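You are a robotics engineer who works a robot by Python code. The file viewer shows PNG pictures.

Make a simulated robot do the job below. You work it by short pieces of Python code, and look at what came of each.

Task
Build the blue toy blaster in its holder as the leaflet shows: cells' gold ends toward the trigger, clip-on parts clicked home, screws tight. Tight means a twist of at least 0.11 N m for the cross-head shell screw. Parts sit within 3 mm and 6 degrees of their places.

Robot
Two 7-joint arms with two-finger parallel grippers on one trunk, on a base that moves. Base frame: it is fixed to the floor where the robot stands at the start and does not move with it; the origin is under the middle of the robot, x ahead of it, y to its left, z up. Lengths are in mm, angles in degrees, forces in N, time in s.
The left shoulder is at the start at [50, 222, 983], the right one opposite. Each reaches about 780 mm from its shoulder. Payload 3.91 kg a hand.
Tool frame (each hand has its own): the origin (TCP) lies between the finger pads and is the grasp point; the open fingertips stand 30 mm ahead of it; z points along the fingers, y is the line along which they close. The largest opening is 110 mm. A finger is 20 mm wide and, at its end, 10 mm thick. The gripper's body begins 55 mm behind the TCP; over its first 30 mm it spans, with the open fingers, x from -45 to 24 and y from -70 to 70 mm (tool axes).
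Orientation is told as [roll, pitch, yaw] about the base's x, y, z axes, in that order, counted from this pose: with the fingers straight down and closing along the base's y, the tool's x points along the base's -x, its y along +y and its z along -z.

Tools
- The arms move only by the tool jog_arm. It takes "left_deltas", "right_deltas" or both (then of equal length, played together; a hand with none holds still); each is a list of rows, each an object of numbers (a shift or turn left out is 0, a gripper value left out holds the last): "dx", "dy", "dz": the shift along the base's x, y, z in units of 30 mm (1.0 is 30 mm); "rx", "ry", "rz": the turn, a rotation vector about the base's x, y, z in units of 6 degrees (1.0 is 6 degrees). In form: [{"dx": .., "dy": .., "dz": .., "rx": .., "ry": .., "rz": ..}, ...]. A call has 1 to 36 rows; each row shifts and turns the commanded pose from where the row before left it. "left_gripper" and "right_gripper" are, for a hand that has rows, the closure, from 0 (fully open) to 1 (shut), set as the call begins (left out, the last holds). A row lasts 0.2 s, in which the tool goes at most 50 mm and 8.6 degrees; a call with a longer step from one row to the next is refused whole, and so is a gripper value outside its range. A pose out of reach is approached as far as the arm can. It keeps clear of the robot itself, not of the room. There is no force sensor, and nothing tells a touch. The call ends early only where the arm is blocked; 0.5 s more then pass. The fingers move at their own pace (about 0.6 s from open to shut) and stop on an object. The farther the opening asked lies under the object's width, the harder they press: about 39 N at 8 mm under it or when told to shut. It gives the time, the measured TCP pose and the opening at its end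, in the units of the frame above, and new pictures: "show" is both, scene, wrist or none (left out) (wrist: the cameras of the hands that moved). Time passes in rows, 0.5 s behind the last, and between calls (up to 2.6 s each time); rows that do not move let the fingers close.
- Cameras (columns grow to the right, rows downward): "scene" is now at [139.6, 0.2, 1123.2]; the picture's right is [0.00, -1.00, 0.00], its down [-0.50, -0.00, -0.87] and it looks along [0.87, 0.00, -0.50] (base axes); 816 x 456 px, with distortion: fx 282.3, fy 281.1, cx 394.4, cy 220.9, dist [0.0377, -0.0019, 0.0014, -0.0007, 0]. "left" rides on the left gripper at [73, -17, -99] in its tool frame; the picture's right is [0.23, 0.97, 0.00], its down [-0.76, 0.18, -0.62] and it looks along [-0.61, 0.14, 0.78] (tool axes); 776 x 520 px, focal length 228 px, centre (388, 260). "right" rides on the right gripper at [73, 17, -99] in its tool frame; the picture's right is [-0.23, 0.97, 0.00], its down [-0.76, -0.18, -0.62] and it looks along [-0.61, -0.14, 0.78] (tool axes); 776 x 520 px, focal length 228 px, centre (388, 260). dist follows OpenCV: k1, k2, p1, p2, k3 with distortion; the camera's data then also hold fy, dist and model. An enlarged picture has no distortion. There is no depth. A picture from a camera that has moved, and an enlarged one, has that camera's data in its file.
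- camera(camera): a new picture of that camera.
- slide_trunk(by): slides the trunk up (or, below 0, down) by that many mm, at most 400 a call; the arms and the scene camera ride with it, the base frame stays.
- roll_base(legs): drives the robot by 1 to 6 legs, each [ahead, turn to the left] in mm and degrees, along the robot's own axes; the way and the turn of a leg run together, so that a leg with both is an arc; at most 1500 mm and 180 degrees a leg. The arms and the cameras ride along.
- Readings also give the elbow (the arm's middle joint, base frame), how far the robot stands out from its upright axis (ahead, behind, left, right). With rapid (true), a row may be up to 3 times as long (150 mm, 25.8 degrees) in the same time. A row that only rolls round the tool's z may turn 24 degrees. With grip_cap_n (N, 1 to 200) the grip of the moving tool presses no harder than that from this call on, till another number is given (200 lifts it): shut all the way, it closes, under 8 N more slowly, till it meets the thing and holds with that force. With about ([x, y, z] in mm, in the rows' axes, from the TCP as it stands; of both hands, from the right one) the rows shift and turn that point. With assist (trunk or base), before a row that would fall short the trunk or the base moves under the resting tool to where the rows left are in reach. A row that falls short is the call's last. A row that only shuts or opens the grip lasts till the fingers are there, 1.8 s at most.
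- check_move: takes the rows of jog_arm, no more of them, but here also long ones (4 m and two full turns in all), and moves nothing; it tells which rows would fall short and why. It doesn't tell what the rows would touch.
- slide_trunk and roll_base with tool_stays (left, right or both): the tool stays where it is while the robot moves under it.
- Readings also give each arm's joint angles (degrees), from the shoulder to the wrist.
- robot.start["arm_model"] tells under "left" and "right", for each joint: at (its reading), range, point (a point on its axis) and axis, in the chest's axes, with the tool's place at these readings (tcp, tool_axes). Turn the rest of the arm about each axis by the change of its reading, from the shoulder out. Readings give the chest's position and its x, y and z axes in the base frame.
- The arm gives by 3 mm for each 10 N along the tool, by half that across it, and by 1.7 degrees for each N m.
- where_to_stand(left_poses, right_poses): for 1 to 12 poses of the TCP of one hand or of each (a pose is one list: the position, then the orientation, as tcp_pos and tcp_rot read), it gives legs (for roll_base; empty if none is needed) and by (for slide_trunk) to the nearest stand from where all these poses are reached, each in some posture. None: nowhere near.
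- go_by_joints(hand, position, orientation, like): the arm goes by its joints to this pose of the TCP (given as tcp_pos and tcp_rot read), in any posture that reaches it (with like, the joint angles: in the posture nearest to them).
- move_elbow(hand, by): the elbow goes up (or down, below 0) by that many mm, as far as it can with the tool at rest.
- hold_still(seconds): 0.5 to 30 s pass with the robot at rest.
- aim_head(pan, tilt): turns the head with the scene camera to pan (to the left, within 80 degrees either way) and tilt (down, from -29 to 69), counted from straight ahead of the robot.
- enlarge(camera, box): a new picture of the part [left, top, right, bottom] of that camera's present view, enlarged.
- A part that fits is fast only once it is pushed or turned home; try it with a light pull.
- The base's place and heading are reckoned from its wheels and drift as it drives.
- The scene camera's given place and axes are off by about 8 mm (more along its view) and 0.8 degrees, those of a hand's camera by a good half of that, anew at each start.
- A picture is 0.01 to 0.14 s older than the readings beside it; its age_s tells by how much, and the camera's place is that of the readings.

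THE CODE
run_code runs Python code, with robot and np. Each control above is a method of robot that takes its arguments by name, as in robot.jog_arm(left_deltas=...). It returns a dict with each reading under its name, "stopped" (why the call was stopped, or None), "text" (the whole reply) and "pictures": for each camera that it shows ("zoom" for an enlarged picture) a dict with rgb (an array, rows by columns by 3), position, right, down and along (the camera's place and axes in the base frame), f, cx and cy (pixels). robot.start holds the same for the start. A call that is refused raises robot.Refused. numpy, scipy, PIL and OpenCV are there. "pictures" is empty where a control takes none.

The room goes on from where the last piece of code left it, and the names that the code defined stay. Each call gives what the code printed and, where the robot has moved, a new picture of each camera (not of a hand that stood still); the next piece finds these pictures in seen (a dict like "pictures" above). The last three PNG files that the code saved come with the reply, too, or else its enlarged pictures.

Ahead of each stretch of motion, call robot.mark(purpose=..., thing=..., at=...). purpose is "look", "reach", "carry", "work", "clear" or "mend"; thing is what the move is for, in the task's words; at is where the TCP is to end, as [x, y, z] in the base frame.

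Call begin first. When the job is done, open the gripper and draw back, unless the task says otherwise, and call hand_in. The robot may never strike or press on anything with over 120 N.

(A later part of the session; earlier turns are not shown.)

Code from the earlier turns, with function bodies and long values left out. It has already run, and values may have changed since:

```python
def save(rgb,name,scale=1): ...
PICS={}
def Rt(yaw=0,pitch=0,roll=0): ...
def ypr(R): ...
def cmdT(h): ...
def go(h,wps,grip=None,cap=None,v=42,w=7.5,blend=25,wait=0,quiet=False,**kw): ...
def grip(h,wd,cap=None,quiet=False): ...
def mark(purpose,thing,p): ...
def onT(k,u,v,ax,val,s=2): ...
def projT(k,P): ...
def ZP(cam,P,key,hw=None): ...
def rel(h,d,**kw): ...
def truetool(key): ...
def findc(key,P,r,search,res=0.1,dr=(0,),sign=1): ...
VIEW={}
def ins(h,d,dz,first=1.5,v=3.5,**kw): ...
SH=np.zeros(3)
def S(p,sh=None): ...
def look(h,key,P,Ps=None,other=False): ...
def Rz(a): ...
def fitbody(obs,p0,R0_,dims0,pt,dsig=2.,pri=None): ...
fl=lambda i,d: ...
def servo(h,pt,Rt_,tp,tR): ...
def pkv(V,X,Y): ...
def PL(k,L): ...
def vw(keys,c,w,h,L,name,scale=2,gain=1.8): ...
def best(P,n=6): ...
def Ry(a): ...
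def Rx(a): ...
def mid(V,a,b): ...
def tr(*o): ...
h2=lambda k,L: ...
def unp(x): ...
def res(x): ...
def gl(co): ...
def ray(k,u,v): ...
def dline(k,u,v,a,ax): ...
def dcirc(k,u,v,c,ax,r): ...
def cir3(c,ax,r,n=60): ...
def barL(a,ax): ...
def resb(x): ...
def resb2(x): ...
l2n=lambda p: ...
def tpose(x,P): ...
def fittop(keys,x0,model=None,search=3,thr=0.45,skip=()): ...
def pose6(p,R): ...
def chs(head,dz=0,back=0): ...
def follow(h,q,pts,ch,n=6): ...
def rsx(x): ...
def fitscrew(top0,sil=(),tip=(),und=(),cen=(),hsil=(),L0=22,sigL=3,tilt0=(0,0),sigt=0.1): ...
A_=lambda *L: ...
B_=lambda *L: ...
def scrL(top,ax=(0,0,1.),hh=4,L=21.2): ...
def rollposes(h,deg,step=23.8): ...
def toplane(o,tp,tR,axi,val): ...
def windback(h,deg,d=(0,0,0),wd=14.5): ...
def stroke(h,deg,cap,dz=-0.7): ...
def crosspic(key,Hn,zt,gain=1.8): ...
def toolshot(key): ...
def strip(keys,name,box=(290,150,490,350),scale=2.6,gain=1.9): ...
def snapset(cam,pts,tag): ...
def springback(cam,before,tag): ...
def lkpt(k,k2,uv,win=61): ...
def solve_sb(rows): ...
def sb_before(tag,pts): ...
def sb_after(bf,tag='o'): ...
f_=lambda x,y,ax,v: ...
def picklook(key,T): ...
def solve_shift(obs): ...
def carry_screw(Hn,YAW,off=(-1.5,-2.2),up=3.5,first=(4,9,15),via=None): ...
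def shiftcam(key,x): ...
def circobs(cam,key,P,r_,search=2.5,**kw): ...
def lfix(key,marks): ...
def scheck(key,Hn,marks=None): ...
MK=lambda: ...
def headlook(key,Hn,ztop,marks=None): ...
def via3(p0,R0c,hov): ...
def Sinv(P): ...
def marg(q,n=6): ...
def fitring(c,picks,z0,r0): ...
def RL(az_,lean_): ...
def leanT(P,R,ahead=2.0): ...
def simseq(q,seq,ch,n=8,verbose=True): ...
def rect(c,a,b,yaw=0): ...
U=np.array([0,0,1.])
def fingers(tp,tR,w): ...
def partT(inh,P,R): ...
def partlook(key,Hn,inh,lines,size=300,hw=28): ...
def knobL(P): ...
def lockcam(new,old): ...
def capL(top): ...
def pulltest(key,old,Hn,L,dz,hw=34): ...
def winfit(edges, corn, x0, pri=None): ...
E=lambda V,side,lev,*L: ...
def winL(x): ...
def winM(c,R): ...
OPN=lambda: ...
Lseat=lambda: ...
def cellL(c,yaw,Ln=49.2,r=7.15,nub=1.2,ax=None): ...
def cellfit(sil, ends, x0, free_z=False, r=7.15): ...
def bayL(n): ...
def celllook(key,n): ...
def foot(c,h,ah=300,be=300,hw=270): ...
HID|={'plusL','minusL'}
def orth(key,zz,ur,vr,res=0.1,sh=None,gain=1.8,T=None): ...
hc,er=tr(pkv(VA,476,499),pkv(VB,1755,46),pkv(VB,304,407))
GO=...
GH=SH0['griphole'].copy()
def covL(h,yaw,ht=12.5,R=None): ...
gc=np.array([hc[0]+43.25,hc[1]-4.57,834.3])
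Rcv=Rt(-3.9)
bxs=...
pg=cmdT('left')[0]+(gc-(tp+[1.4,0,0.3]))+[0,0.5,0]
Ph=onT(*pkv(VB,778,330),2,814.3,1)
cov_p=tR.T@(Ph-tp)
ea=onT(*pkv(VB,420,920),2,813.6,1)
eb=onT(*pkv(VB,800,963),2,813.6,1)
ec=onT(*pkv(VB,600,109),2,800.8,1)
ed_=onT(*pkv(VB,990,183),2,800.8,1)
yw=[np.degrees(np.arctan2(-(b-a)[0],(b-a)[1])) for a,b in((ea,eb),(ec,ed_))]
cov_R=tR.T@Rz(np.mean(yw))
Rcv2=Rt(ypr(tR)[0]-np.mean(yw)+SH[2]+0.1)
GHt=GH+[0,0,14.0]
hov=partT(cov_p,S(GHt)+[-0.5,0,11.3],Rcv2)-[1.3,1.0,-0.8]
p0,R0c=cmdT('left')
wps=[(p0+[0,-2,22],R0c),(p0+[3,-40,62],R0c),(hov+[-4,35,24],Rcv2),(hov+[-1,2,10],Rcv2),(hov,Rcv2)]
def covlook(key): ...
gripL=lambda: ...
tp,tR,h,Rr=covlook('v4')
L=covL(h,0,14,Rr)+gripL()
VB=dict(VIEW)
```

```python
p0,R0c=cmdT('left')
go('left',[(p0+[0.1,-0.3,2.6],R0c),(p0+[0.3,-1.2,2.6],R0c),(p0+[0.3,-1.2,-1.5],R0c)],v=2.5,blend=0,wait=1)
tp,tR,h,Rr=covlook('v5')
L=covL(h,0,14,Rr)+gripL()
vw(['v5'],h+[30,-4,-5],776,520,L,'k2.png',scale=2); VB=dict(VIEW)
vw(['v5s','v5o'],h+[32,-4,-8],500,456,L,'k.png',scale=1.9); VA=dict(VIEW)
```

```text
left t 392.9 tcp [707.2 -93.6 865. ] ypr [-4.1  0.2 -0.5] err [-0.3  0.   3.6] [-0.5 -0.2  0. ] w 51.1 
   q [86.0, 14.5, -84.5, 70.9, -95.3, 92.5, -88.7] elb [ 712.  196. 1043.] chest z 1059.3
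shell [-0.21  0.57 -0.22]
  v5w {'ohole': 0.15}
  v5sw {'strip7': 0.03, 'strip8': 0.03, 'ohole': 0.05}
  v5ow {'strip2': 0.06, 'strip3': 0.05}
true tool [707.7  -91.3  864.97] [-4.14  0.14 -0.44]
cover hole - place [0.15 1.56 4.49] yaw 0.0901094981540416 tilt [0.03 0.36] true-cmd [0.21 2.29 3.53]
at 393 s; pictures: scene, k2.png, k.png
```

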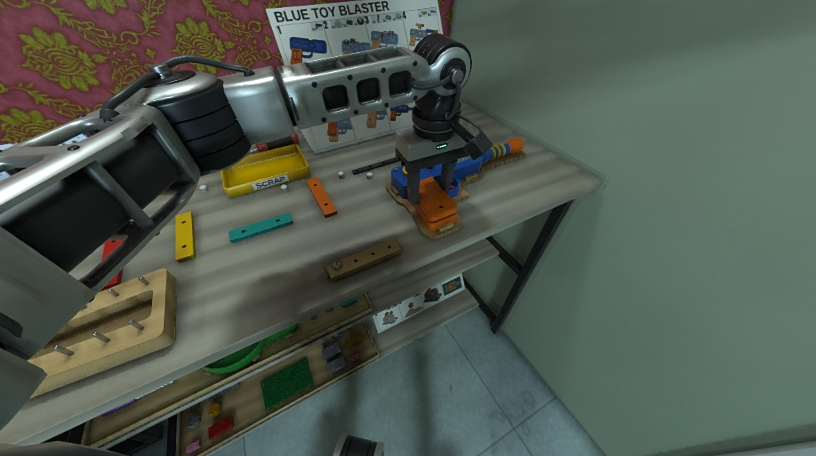

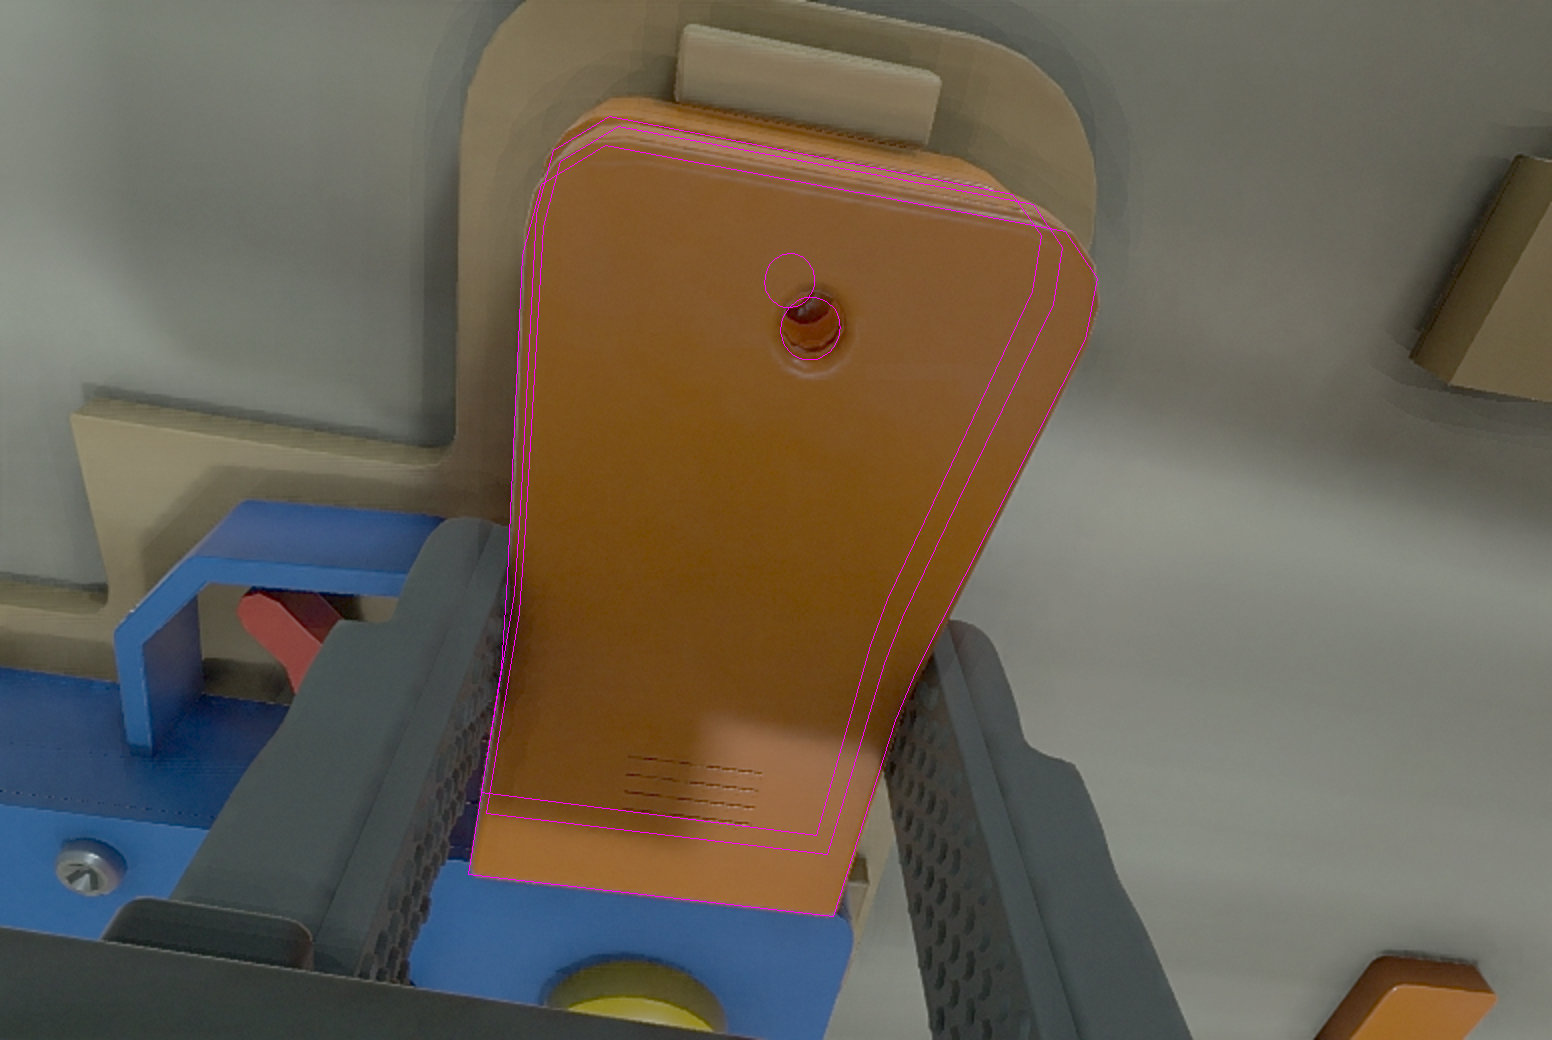

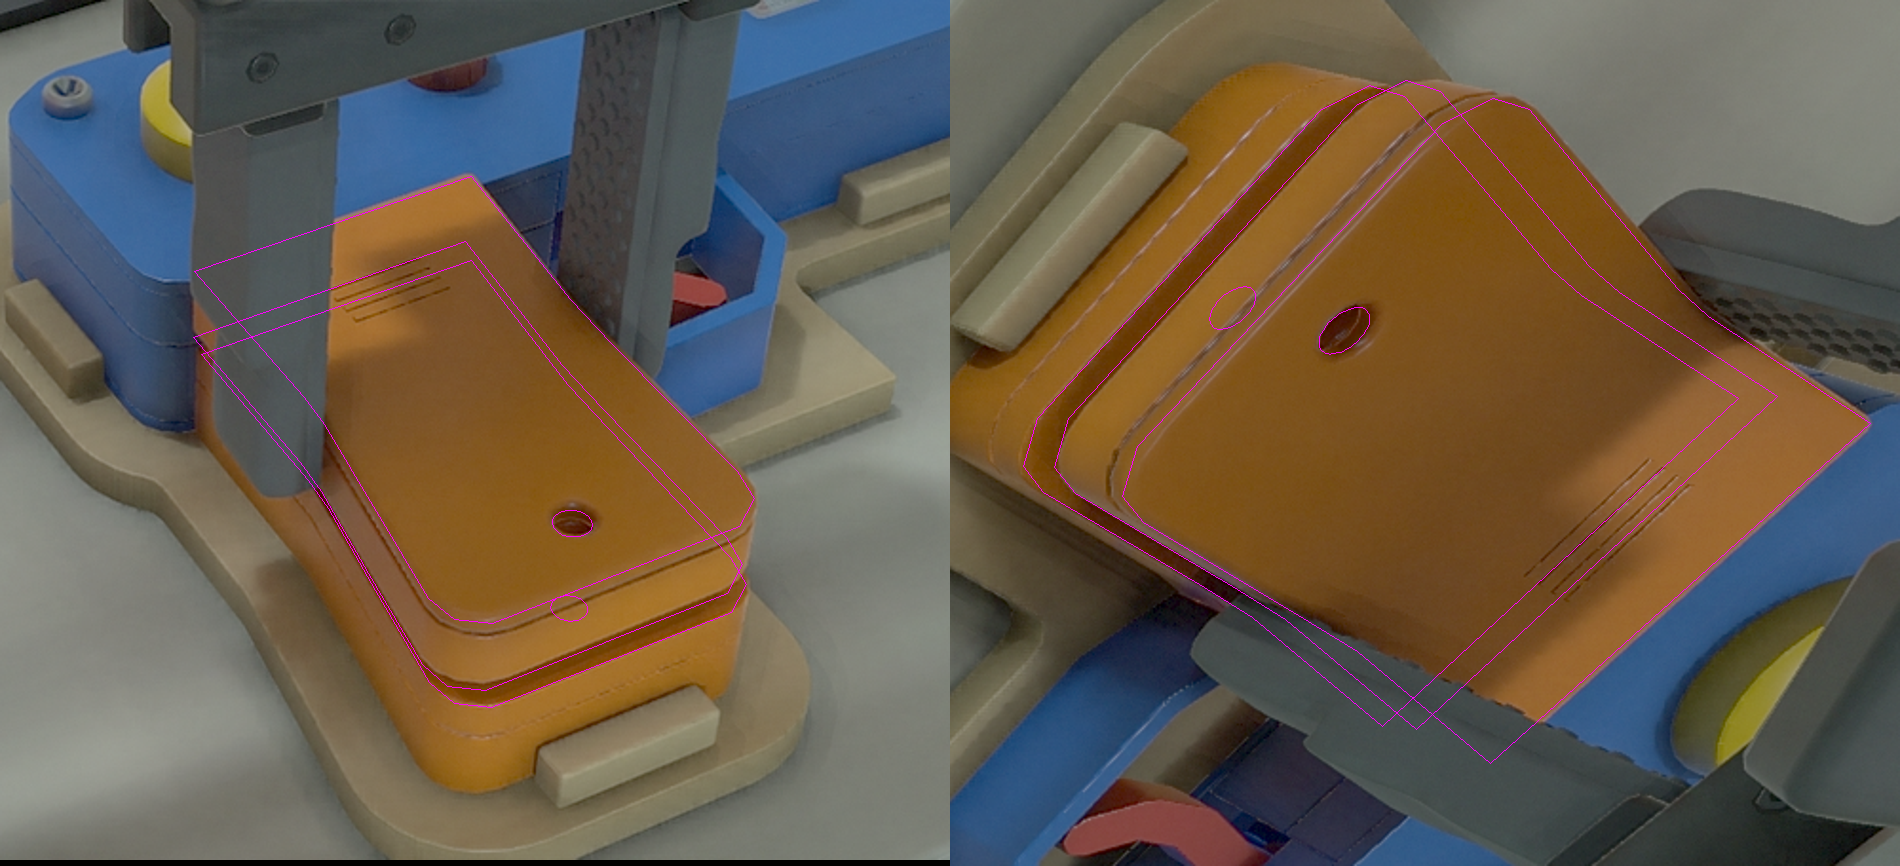

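```python
P,er=tr(*A_((574,520),(1347,332))); print('hole - place',P-S(GHt),er)
print('guard corner',tr(pkv(VB,116,636),pkv(VA,787,236)),tr(pkv(VB,200,558),pkv(VA,776,303)))
print('trigger tip',tr(pkv(VB,250,600),pkv(VA,722,292)))
ZP('scene',[S(GH)+[x,y,z_] for x in(-15,50) for y in(-35,32) for z_ in(-5,15)],'v5z')
ZP('right',[S(GH)+[x,y,z_] for x in(20,70) for y in(-50,-25) for z_ in(-5,12)],'v5y')
for k,n in(('v5z','a.png'),('v5y','b.png')): save(np.clip(np.asarray(PICS[k]['rgb'])*1.8,0,255).astype(np.uint8),n,scale=2)
```

```text
hole - place [-0.05  1.52  5.27] [0.1 0.1]
guard corner (array([ 724.48, -174.04,  829.76]), array([0.3, 0.3])) (array([ 709.66, -160.26,  830.44]), array([0.5, 0.5]))
trigger tip (array([ 715.11, -153.65,  831.29]), array([0.2, 0.2]))
at 393 s; pictures: a.png, b.png
```

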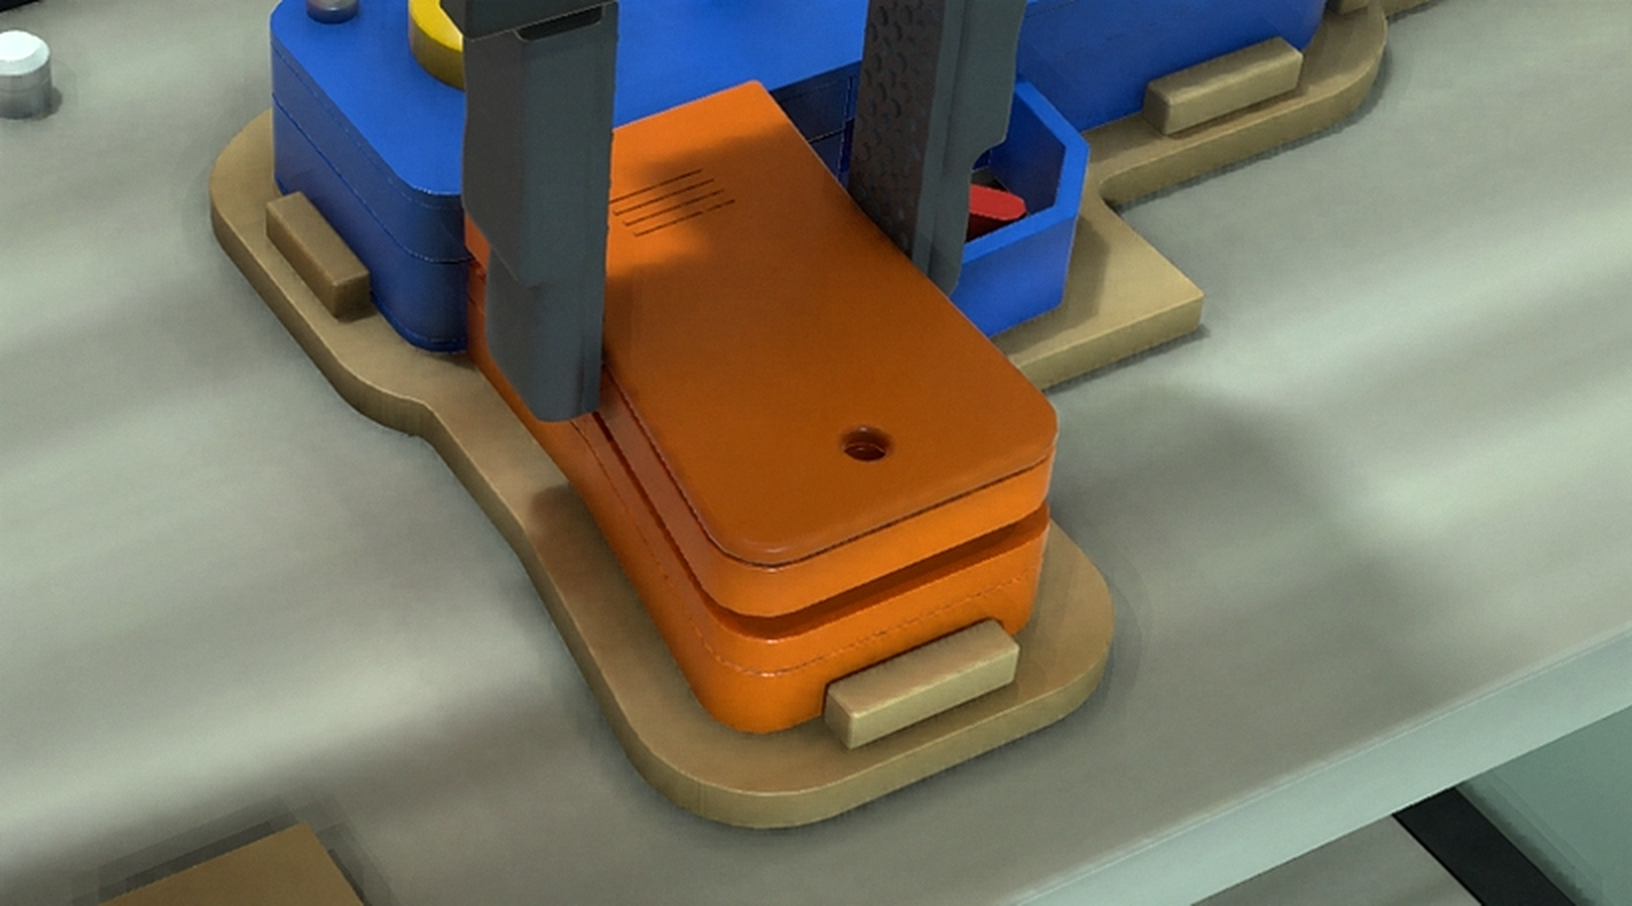

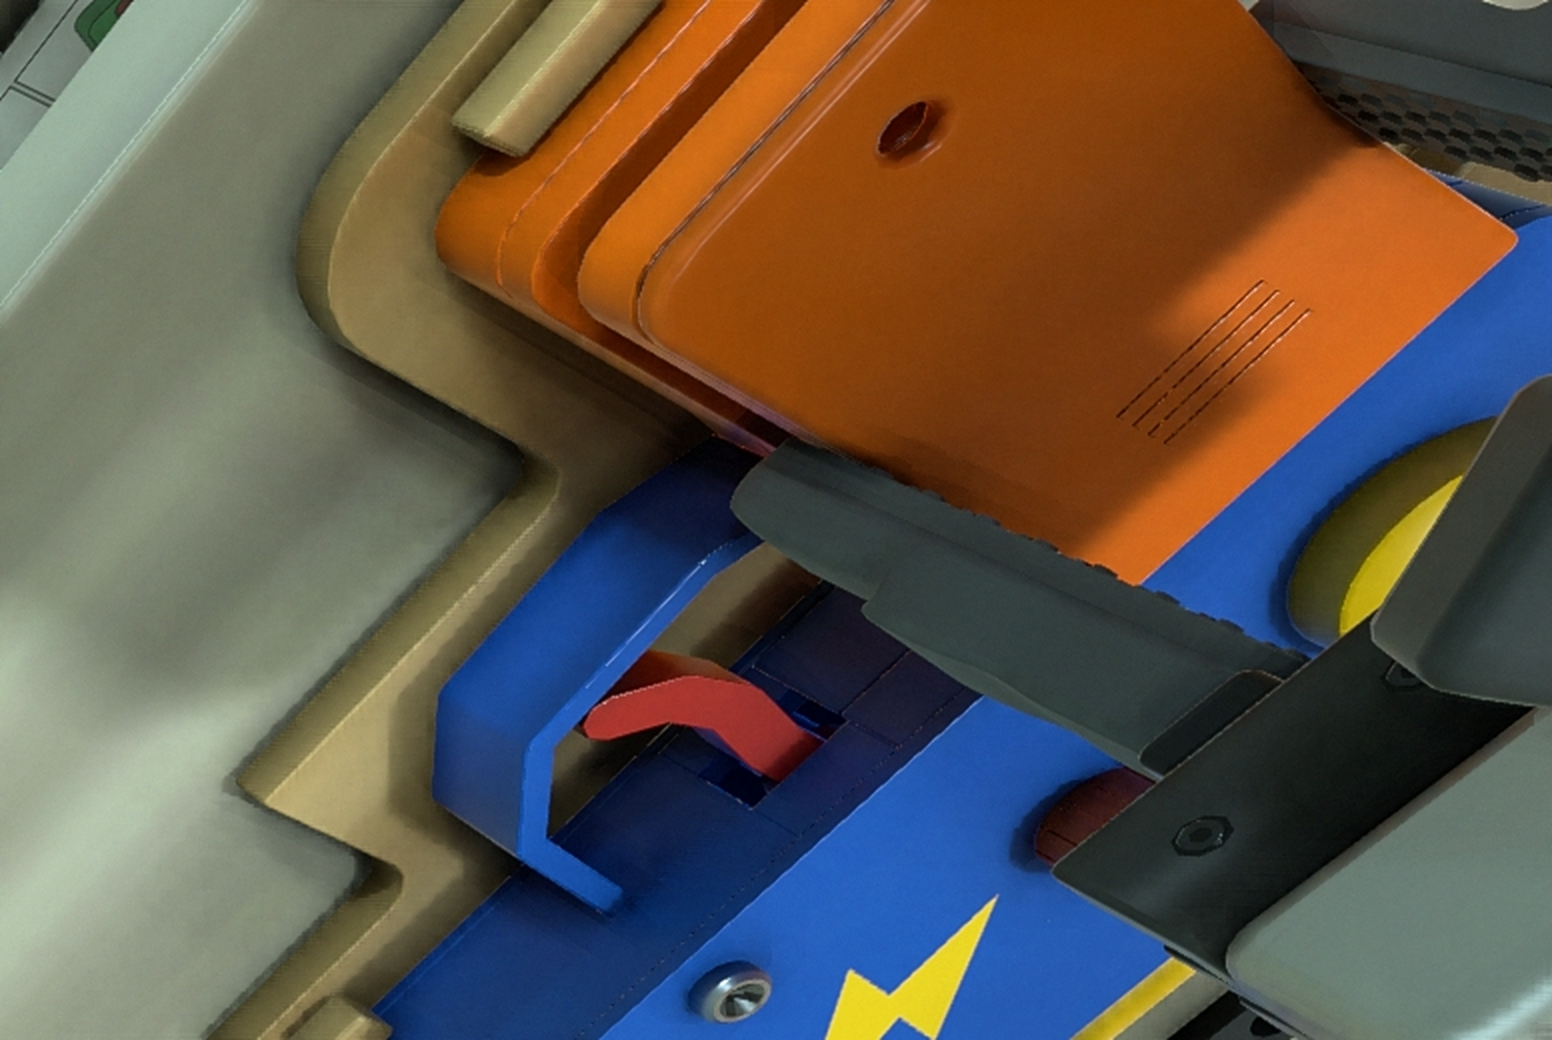

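```python
mark('mend','grip cover',cmdT('left')[0]+[0,0,5.5])
rel('left',[0,0.2,5.5],v=4,wait=1)
tp,tR,h,Rr=covlook('v6')
L=[cir3(h,U,3.0)]+gripL()
vw(['v6s','v6o'],h+[5,0,-5],300,260,L,'k.png',scale=3.1); VA=dict(VIEW)
def covhole(key,guess):
    o=[]
    for k in(key+'s',key+'o'):
        b=findc(k,guess,3.3,3.0,dr=np.arange(-.5,.6,.1)); o.append((k,*projT(k,guess+[b[1],b[2],0]))); print(k,np.round(b,2))
    P,er=tr(*o); print('hole - place',(P-S(GHt)).round(2),er); return P
covhole('v5',S(GHt)+[0,1.5,5.2]); P=covhole('v6',h)
```

```text
left t 393.8 tcp [707.8 -92.3 865.4] ypr [-4.1  0.2 -0.1] err [ 0.3  1.1 -1.5] [-0.1 -0.2  0. ] w 51.1 
   q [86.2, 14.3, -84.6, 70.6, -95.2, 92.8, -88.7] elb [ 714.  196. 1042.] chest z 1060.1
shell [-0.21  0.57 -0.22]
  v6w {'ohole': 0.16, 'teal': 0.1}
  v6sw {'strip7': 0.08, 'strip8': 0.06, 'ohole': 0.02}
  v6ow {'strip2': 0.11, 'strip3': 0.07}
true tool [708.05 -91.51 865.21] [-4.12  0.16 -0.09]
cover hole - place [0.51 1.43 4.74] yaw 0.12036577859133644 tilt [0.01 0.  ] true-cmd [ 0.56  1.88 -1.73]
v5s [0.56 0.   0.   3.2 ]
v5o [ 0.59 -0.5   0.2   3.2 ]
hole - place [-0.34  1.69  5.31] [0.2 0.2]
v6s [ 0.57  0.4  -0.6   3.2 ]
v6o [0.59 0.   0.1  3.2 ]
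hole - place [0.06 1.44 5.45] [0.2 0.2]
at 394 s; pictures: scene, k.png
```

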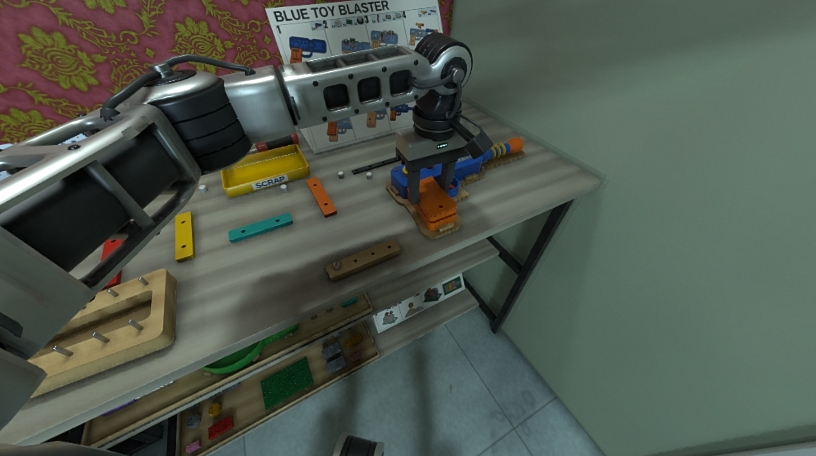

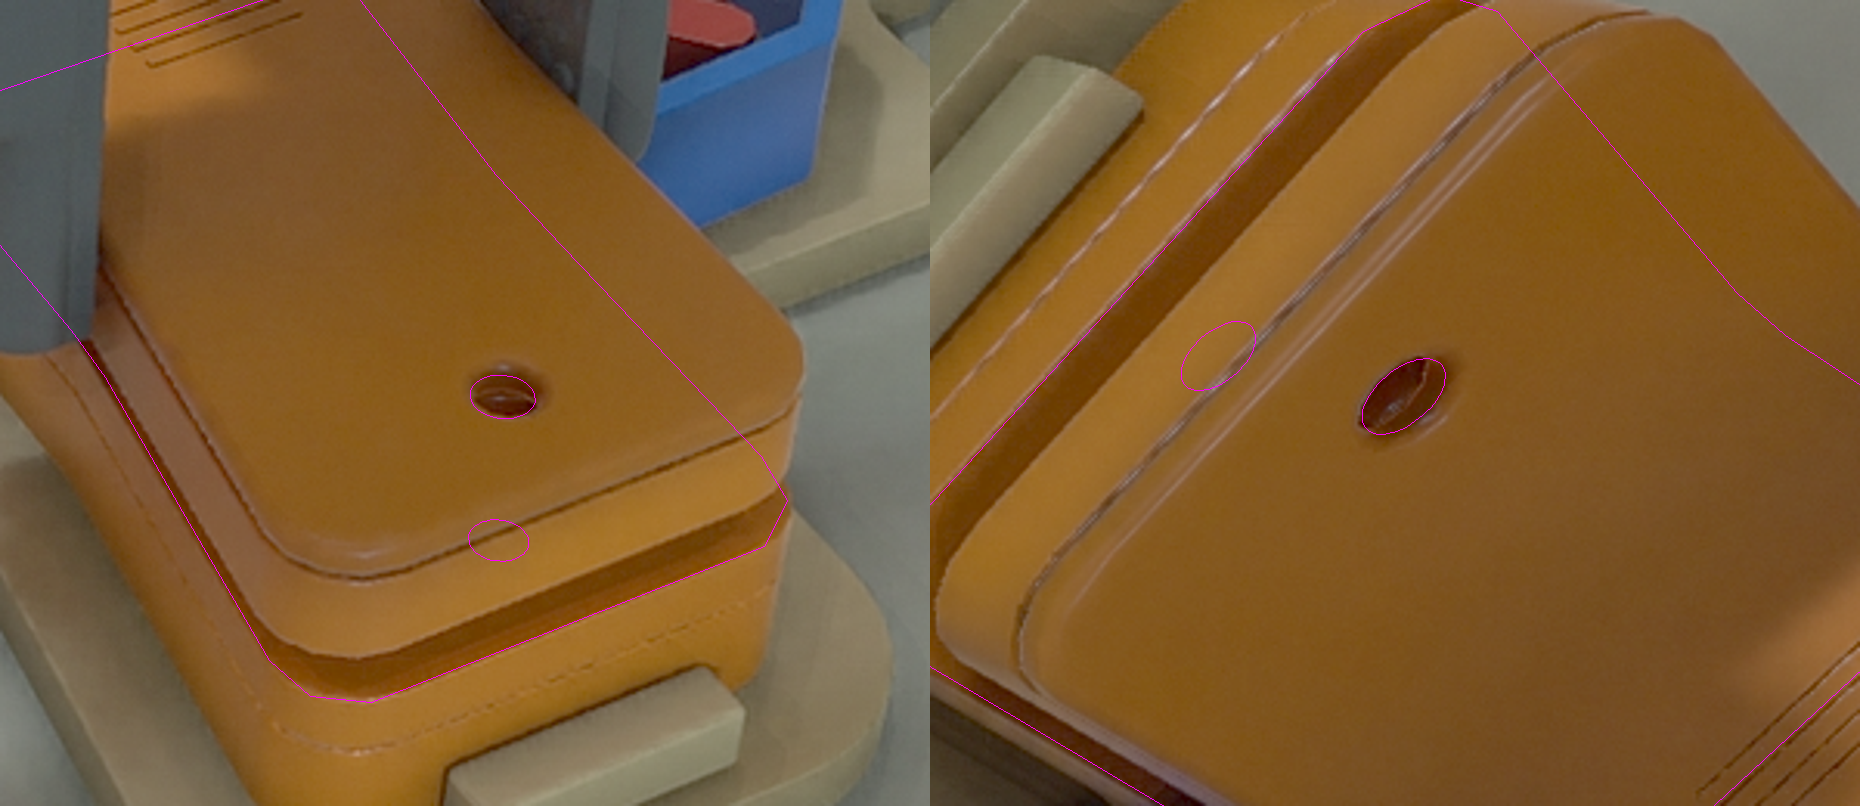

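```python
rel('left',[0,-1.2,1.5],v=2,wait=1)
tp,tR,h,Rr=covlook('v7'); P=covhole('v7',h)
```

```text
left t 394.3 tcp [707.3 -94.  867.1] ypr [-4.1  0.1 -0.1] err [-0.2  0.6 -1.3] [-0.1 -0.1  0. ] w 51.1 
   q [86.3, 14.0, -84.6, 70.1, -95.1, 92.9, -88.9] elb [ 713.  195. 1042.] chest z 1060.2
shell [-0.21  0.57 -0.22]
  v7w {'ohole': 0.09, 'teal': 0.11}
  v7sw {'strip7': 0.03, 'strip8': 0.03, 'ohole': 0.04}
  v7ow {'strip2': 0.12, 'strip3': 0.09}
true tool [707.68 -93.27 866.74] [-4.18  0.19 -0.13]
cover hole - place [ 0.15 -0.29  6.25] yaw 0.051765552903449974 tilt [-0.02  0.04] true-cmd [ 0.19  1.31 -1.7 ]
v7s [0.54 0.3  0.2  3.2 ]
v7o [ 0.59 -0.1   0.4   3.2 ]
hole - place [0.13 0.09 6.38] [0.2 0.2]
at 394 s; pictures: scene, 1726_zoom.png, 1727_zoom.png, 1728_zoom.png
```

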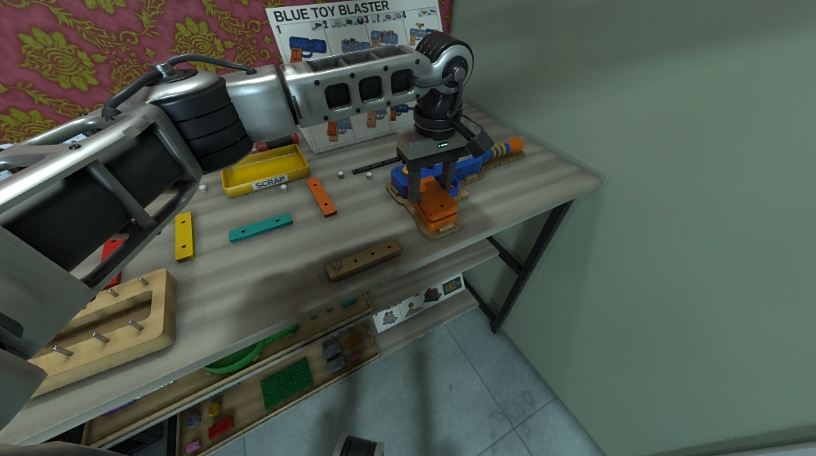

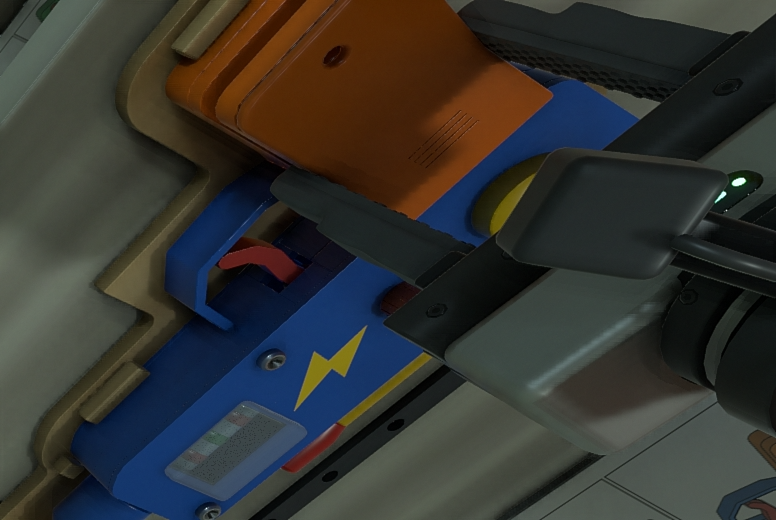

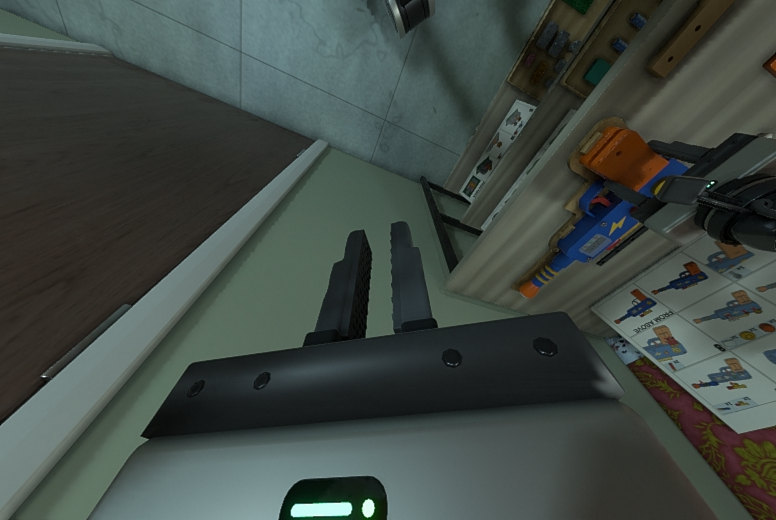

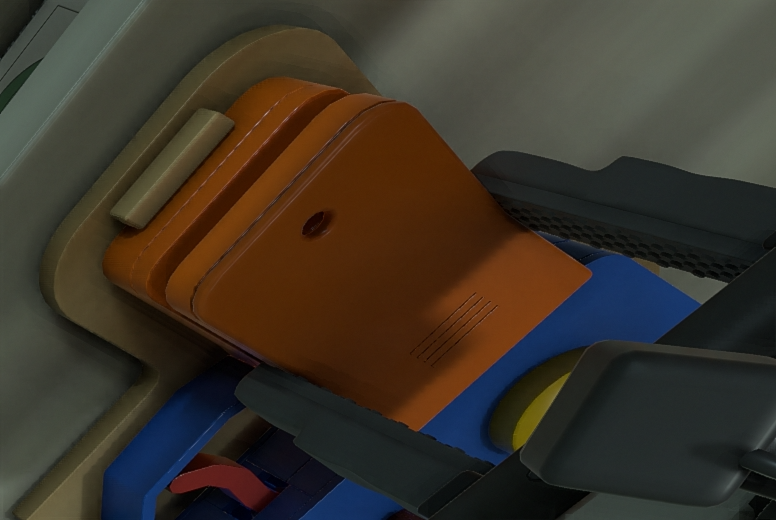

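```python
mark('carry','grip cover',cmdT('left')[0]+[0,0,-9])
rel('left',[0,0,-9.0],v=2.5,wait=1)
tp,tR,h,Rr=covlook('v8'); P=covhole('v8',h)
L=covL(S(GHt),SH[2],14)
vw(['v8'],h+[30,-4,-5],776,520,L,'k2.png',scale=2); VB=dict(VIEW)
vw(['v8s','v8o'],h+[32,-4,-8],500,456,L,'k.png',scale=1.9); VA=dict(VIEW)
```

```text
left t 395.6 tcp [708.2 -93.5 860.5] ypr [-4.1  0.2 -0.2] err [0.7 1.1 1.1] [-0.2 -0.2  0. ] w 51.1 
   q [85.7, 14.1, -84.9, 70.1, -95.5, 92.3, -89.0] elb [ 716.  197. 1038.] chest z 1060.3
shell [-0.21  0.57 -0.22]
  v8w {'ohole': 0.04}
  v8sw {'strip7': 0.05, 'strip8': 0.06, 'ohole': 0.05}
  v8ow {'strip2': 0.11, 'strip3': 0.07}
true tool [708.7  -92.45 860.8 ] [-4.14  0.16 -0.25]
cover hole - place [1.16 0.47 0.32] yaw 0.09212847540292543 tilt [0.01 0.17] true-cmd [1.2  2.14 1.36]
v8s [ 0.58 -0.1  -0.3   3.2 ]
v8o [ 0.61 -0.5   0.    3.2 ]
hole - place [0.63 0.43 0.57] [0.2 0.2]
at 396 s; pictures: scene, left, k2.png, k.png
```

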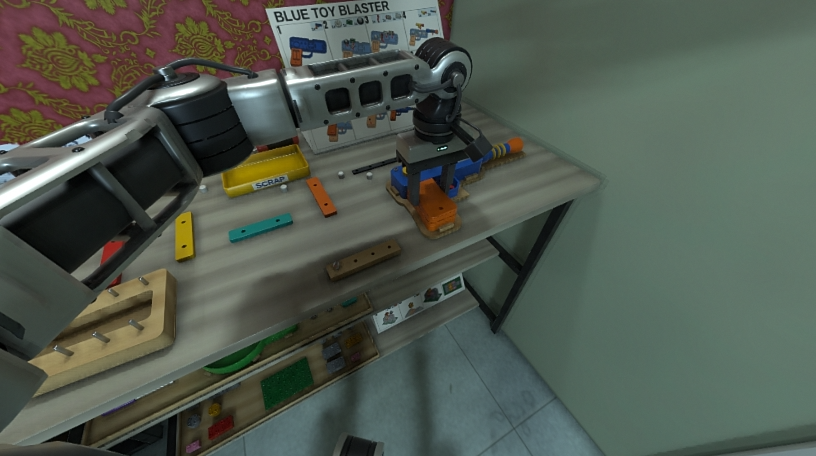

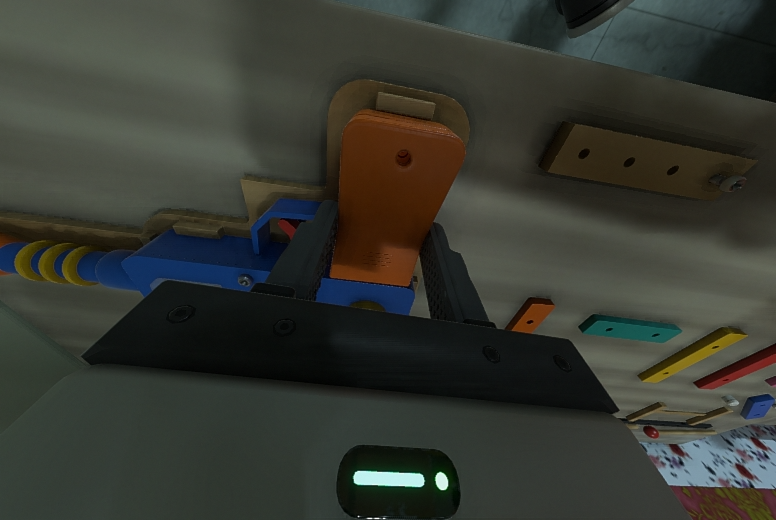

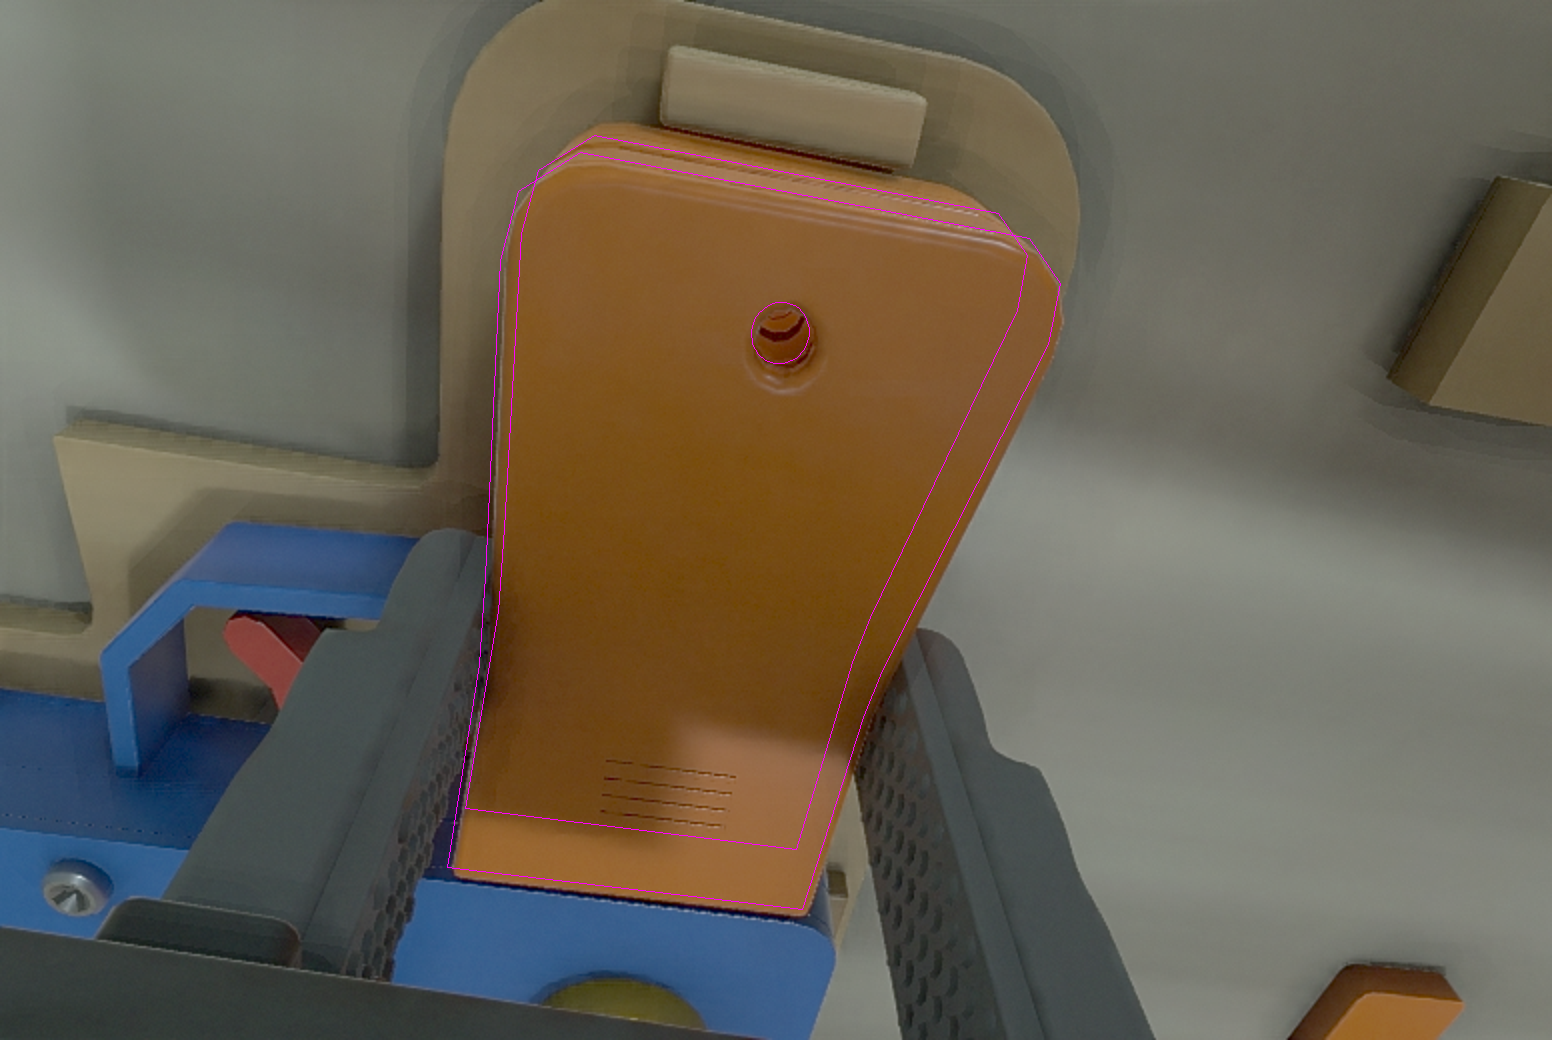

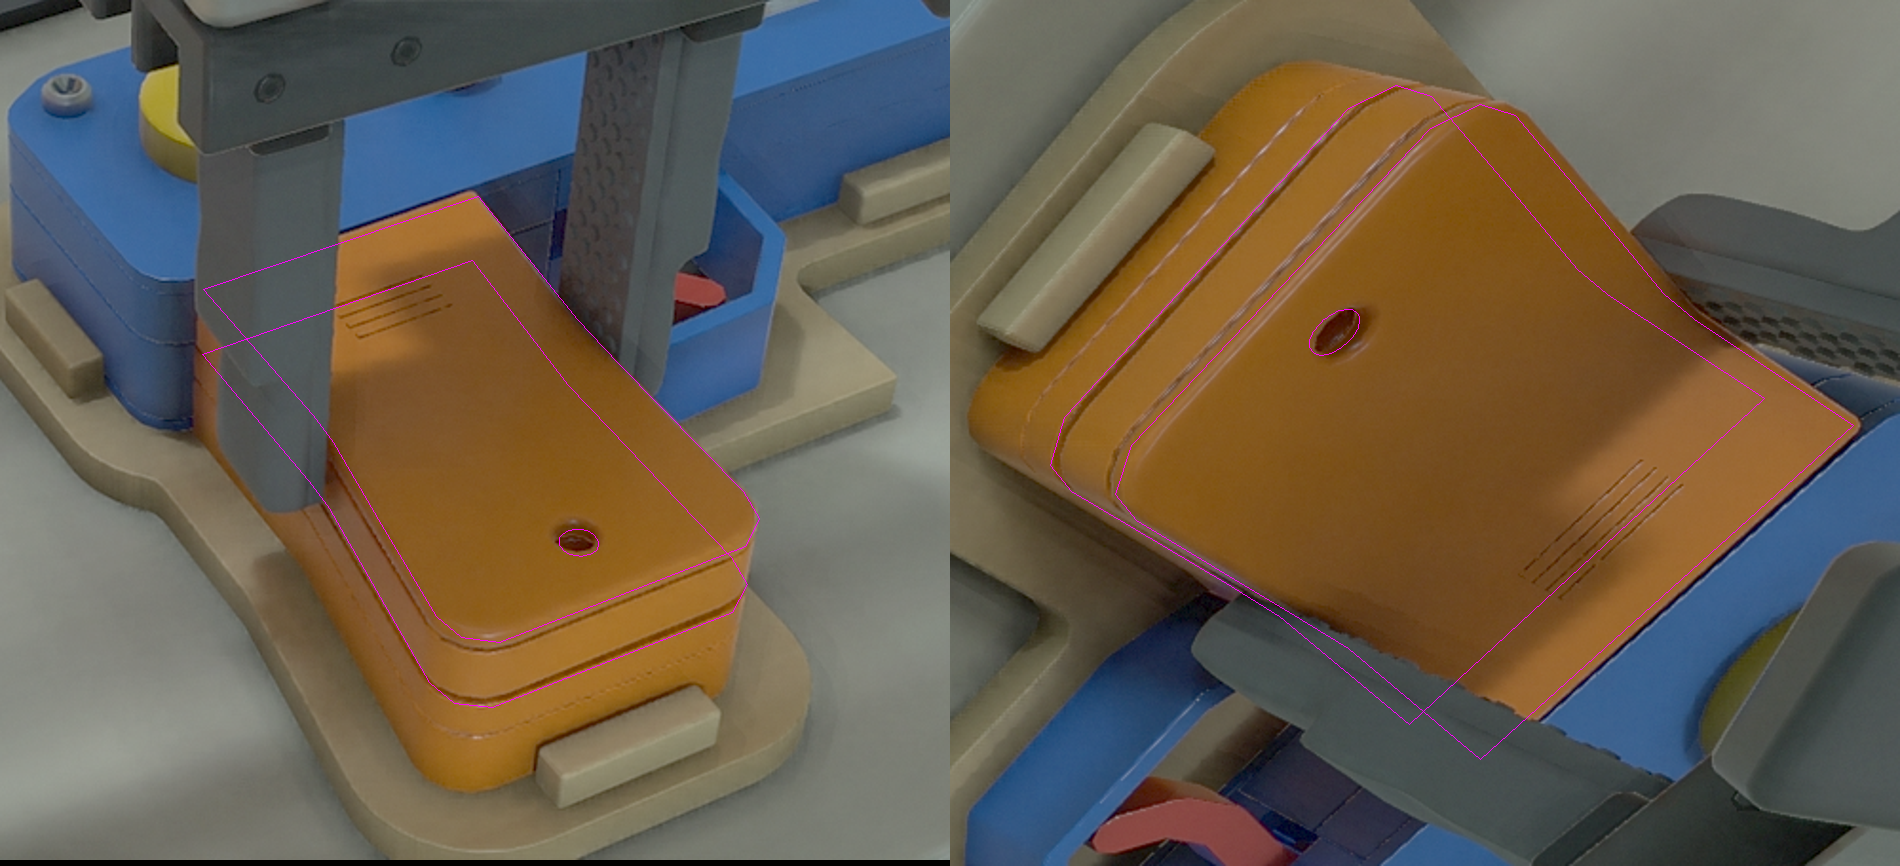

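```python
import inspect
tp,tR,h,Rr=covlook('cv20')
Ph=covhole('cv20',h)
print(tp, h, S(GHt))
vw(['cv20s','cv20o'],S(GHt)+[35,-4,-6],640,420,[],'a.png',scale=1.6)
vw(['cv20'],S(GHt)+[35,-4,-6],760,510,[],'b.png',scale=1.6)
print(GO)
```

```text
shell [-0.21  0.57 -0.22]
  cv20w {'ohole': 0.04}
  cv20sw {'strip7': 0.03, 'strip8': 0.04, 'ohole': 0.06}
  cv20ow {'strip2': 0.17, 'strip3': 0.12}
true tool [708.72 -92.47 860.8 ] [-4.14  0.16 -0.25]
cover hole - place [1.18 0.44 0.32] yaw 0.09106199098769352 tilt [0.01 0.17] true-cmd [1.23 2.11 1.36]
cv20s [ 0.55 -0.1  -0.4   3.2 ]
cv20o [ 0.62 -0.6   0.    3.2 ]
hole - place [0.52 0.4  0.66] [0.2 0.2]
[708.72 -92.47 860.8 ] [665.96 -88.02 842.63] [664.78 -88.46 842.31]
[[ 746.3  -69.3]
 [ 710.   -68.9]
 [ 702.5  -68.3]
 [ 682.5  -65. ]
 [ 661.3  -61.6]
 [ 655.6  -62.5]
 [ 652.2  -67. ]
 [ 652.1 -111.2]
 [ 656.2 -116.9]
 [ 662.5 -118.4]
 [ 697.5 -119.1]
 [ 710.  -119.5]
 [ 746.3 -123.6]
 [ 746.3  -69.3]]
at 396 s; pictures: b.png
```

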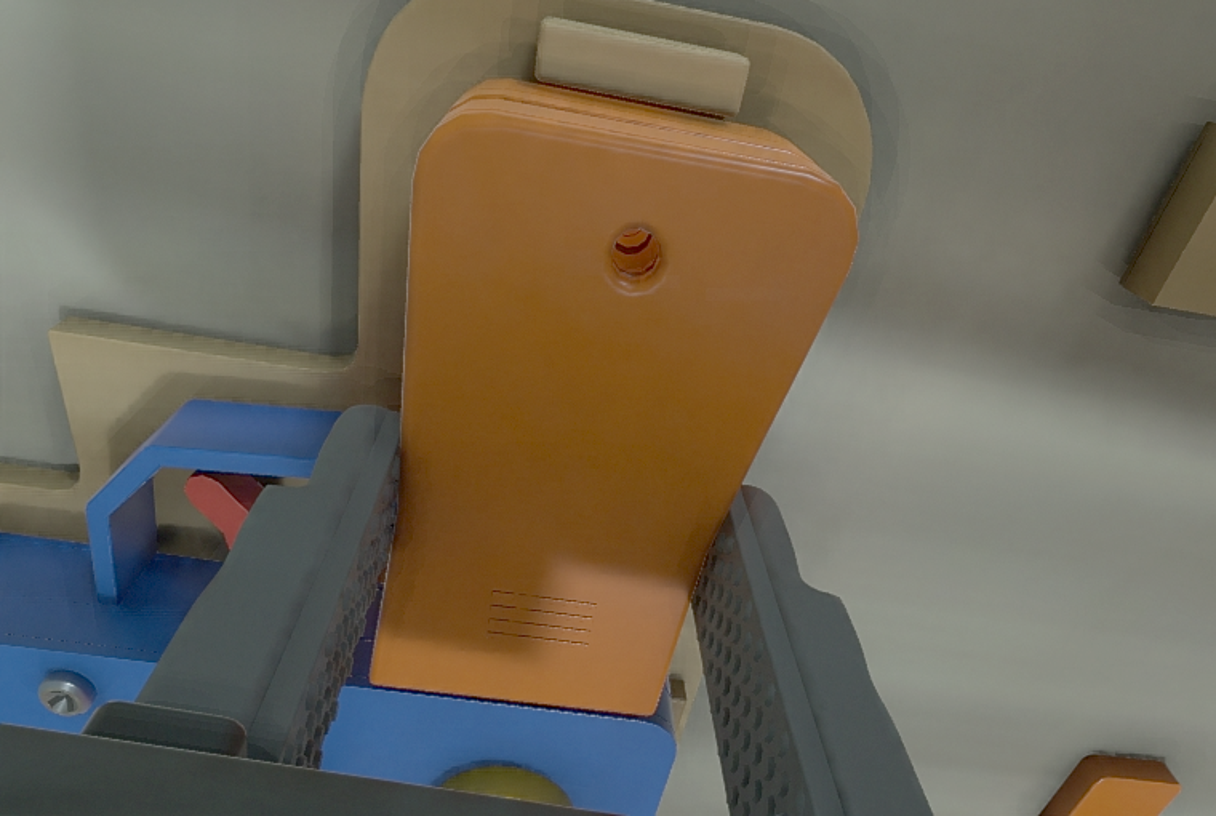

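```python
vw(['cv20s','cv20o'],S(GHt)+[35,-4,-6],640,420,[],'a.png',scale=1.4)
import os,glob
print(os.getcwd()); print(sorted(glob.glob('*.png')))
print([k for k in PICS][:80])
```

```text
/workdir/runs/start0
['a.png', 'b.png', 'c.png', 'h.png', 'k.png', 'k2.png', 'k3.png', 'sc.png', 'st_left.png', 'st_right.png', 'st_scene.png', 'w.png']
['s0', 'r0', 'l0', 'sw', 'sA', 'sB', 'sC', 'sg', 'sl', 'rl', 'sleaf', 'lleaf', 'rleaf', 'h1', 'h2', 'rf0', 'lf0', 's1', 'r1', 'l1', 's1b', 'r1b', 'l1b', 'l1c', 's1c', 'r1c', 'r1d', 's1d', 's1e', 'rfull', 's1f', 's2', 's2h', 'r3', 'r3f', 's3', 'r4g', 'r4', 's4', 's4h', 'r5', 'r6', '_fullscene', 's6', 'r7', 'r8', '_fullright', 'r9', 's9', 'r10w', 'r10', 'r10sw', 'r10s', 'r11w', 'r11', 'r11sw', 'r11s', 'l12w', '_fullleft', 'l12', 'l13', 'l14w', 's14w', 's14x', 'r14w', 'l14', 'l15w', 'l15', 'l15sw', 'l15s', 'l16w', 'l16', 'l16sw', 'l16s', 'l17w', 'l17', 'l18', 'l19w', 'l19', 'l19sw']
at 396 s; pictures: a.png
```

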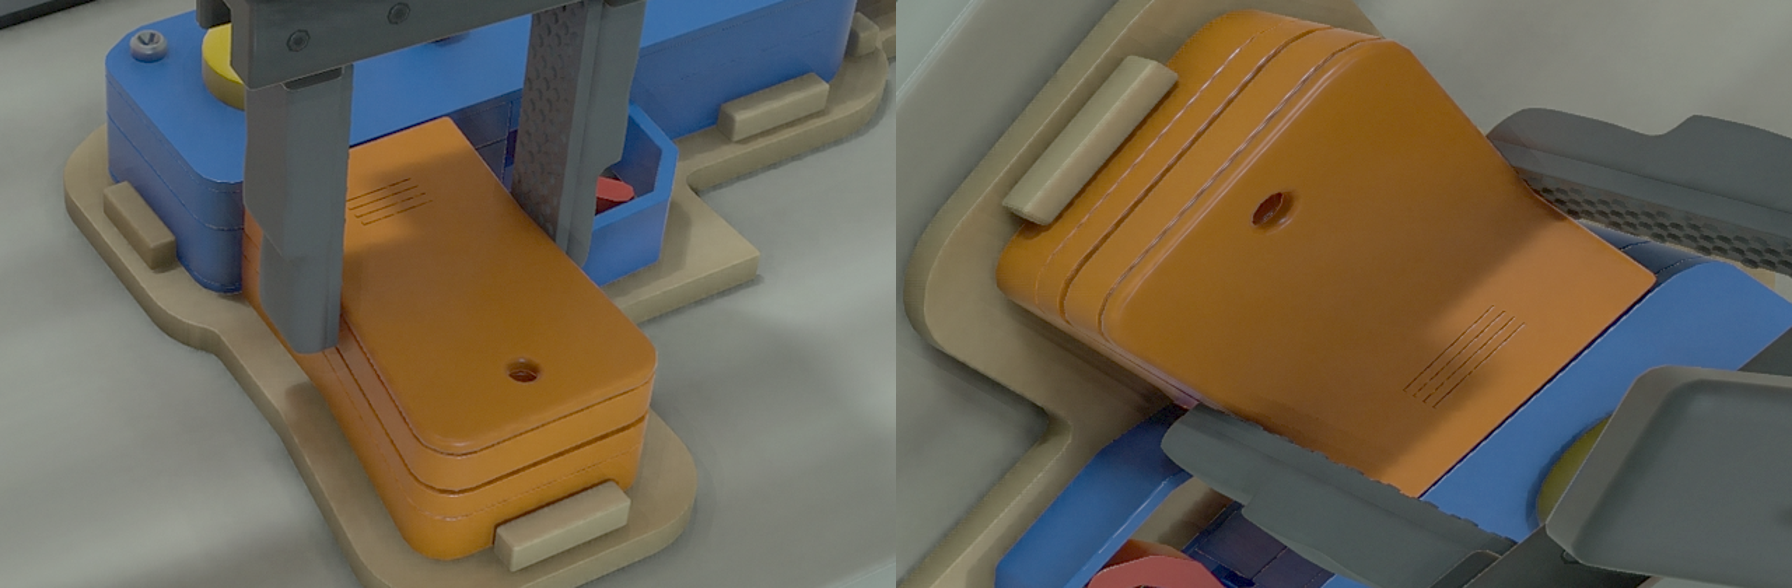

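```python
for k in ['sleaf','lleaf','rleaf']:
    print(k,PICS[k]['rgb'].shape)
print([k for k in PICS if 'leaf' in k or 'lf' in k])
save(PICS['sleaf']['rgb'],'a.png',2)
save(PICS['rleaf']['rgb'],'b.png',2)
```

```text
sleaf (453, 816, 3)
lleaf (520, 776, 3)
rleaf (520, 776, 3)
['sleaf', 'lleaf', 'rleaf', 'lf0', 's56leaf']
at 396 s; pictures: a.png, b.png
```

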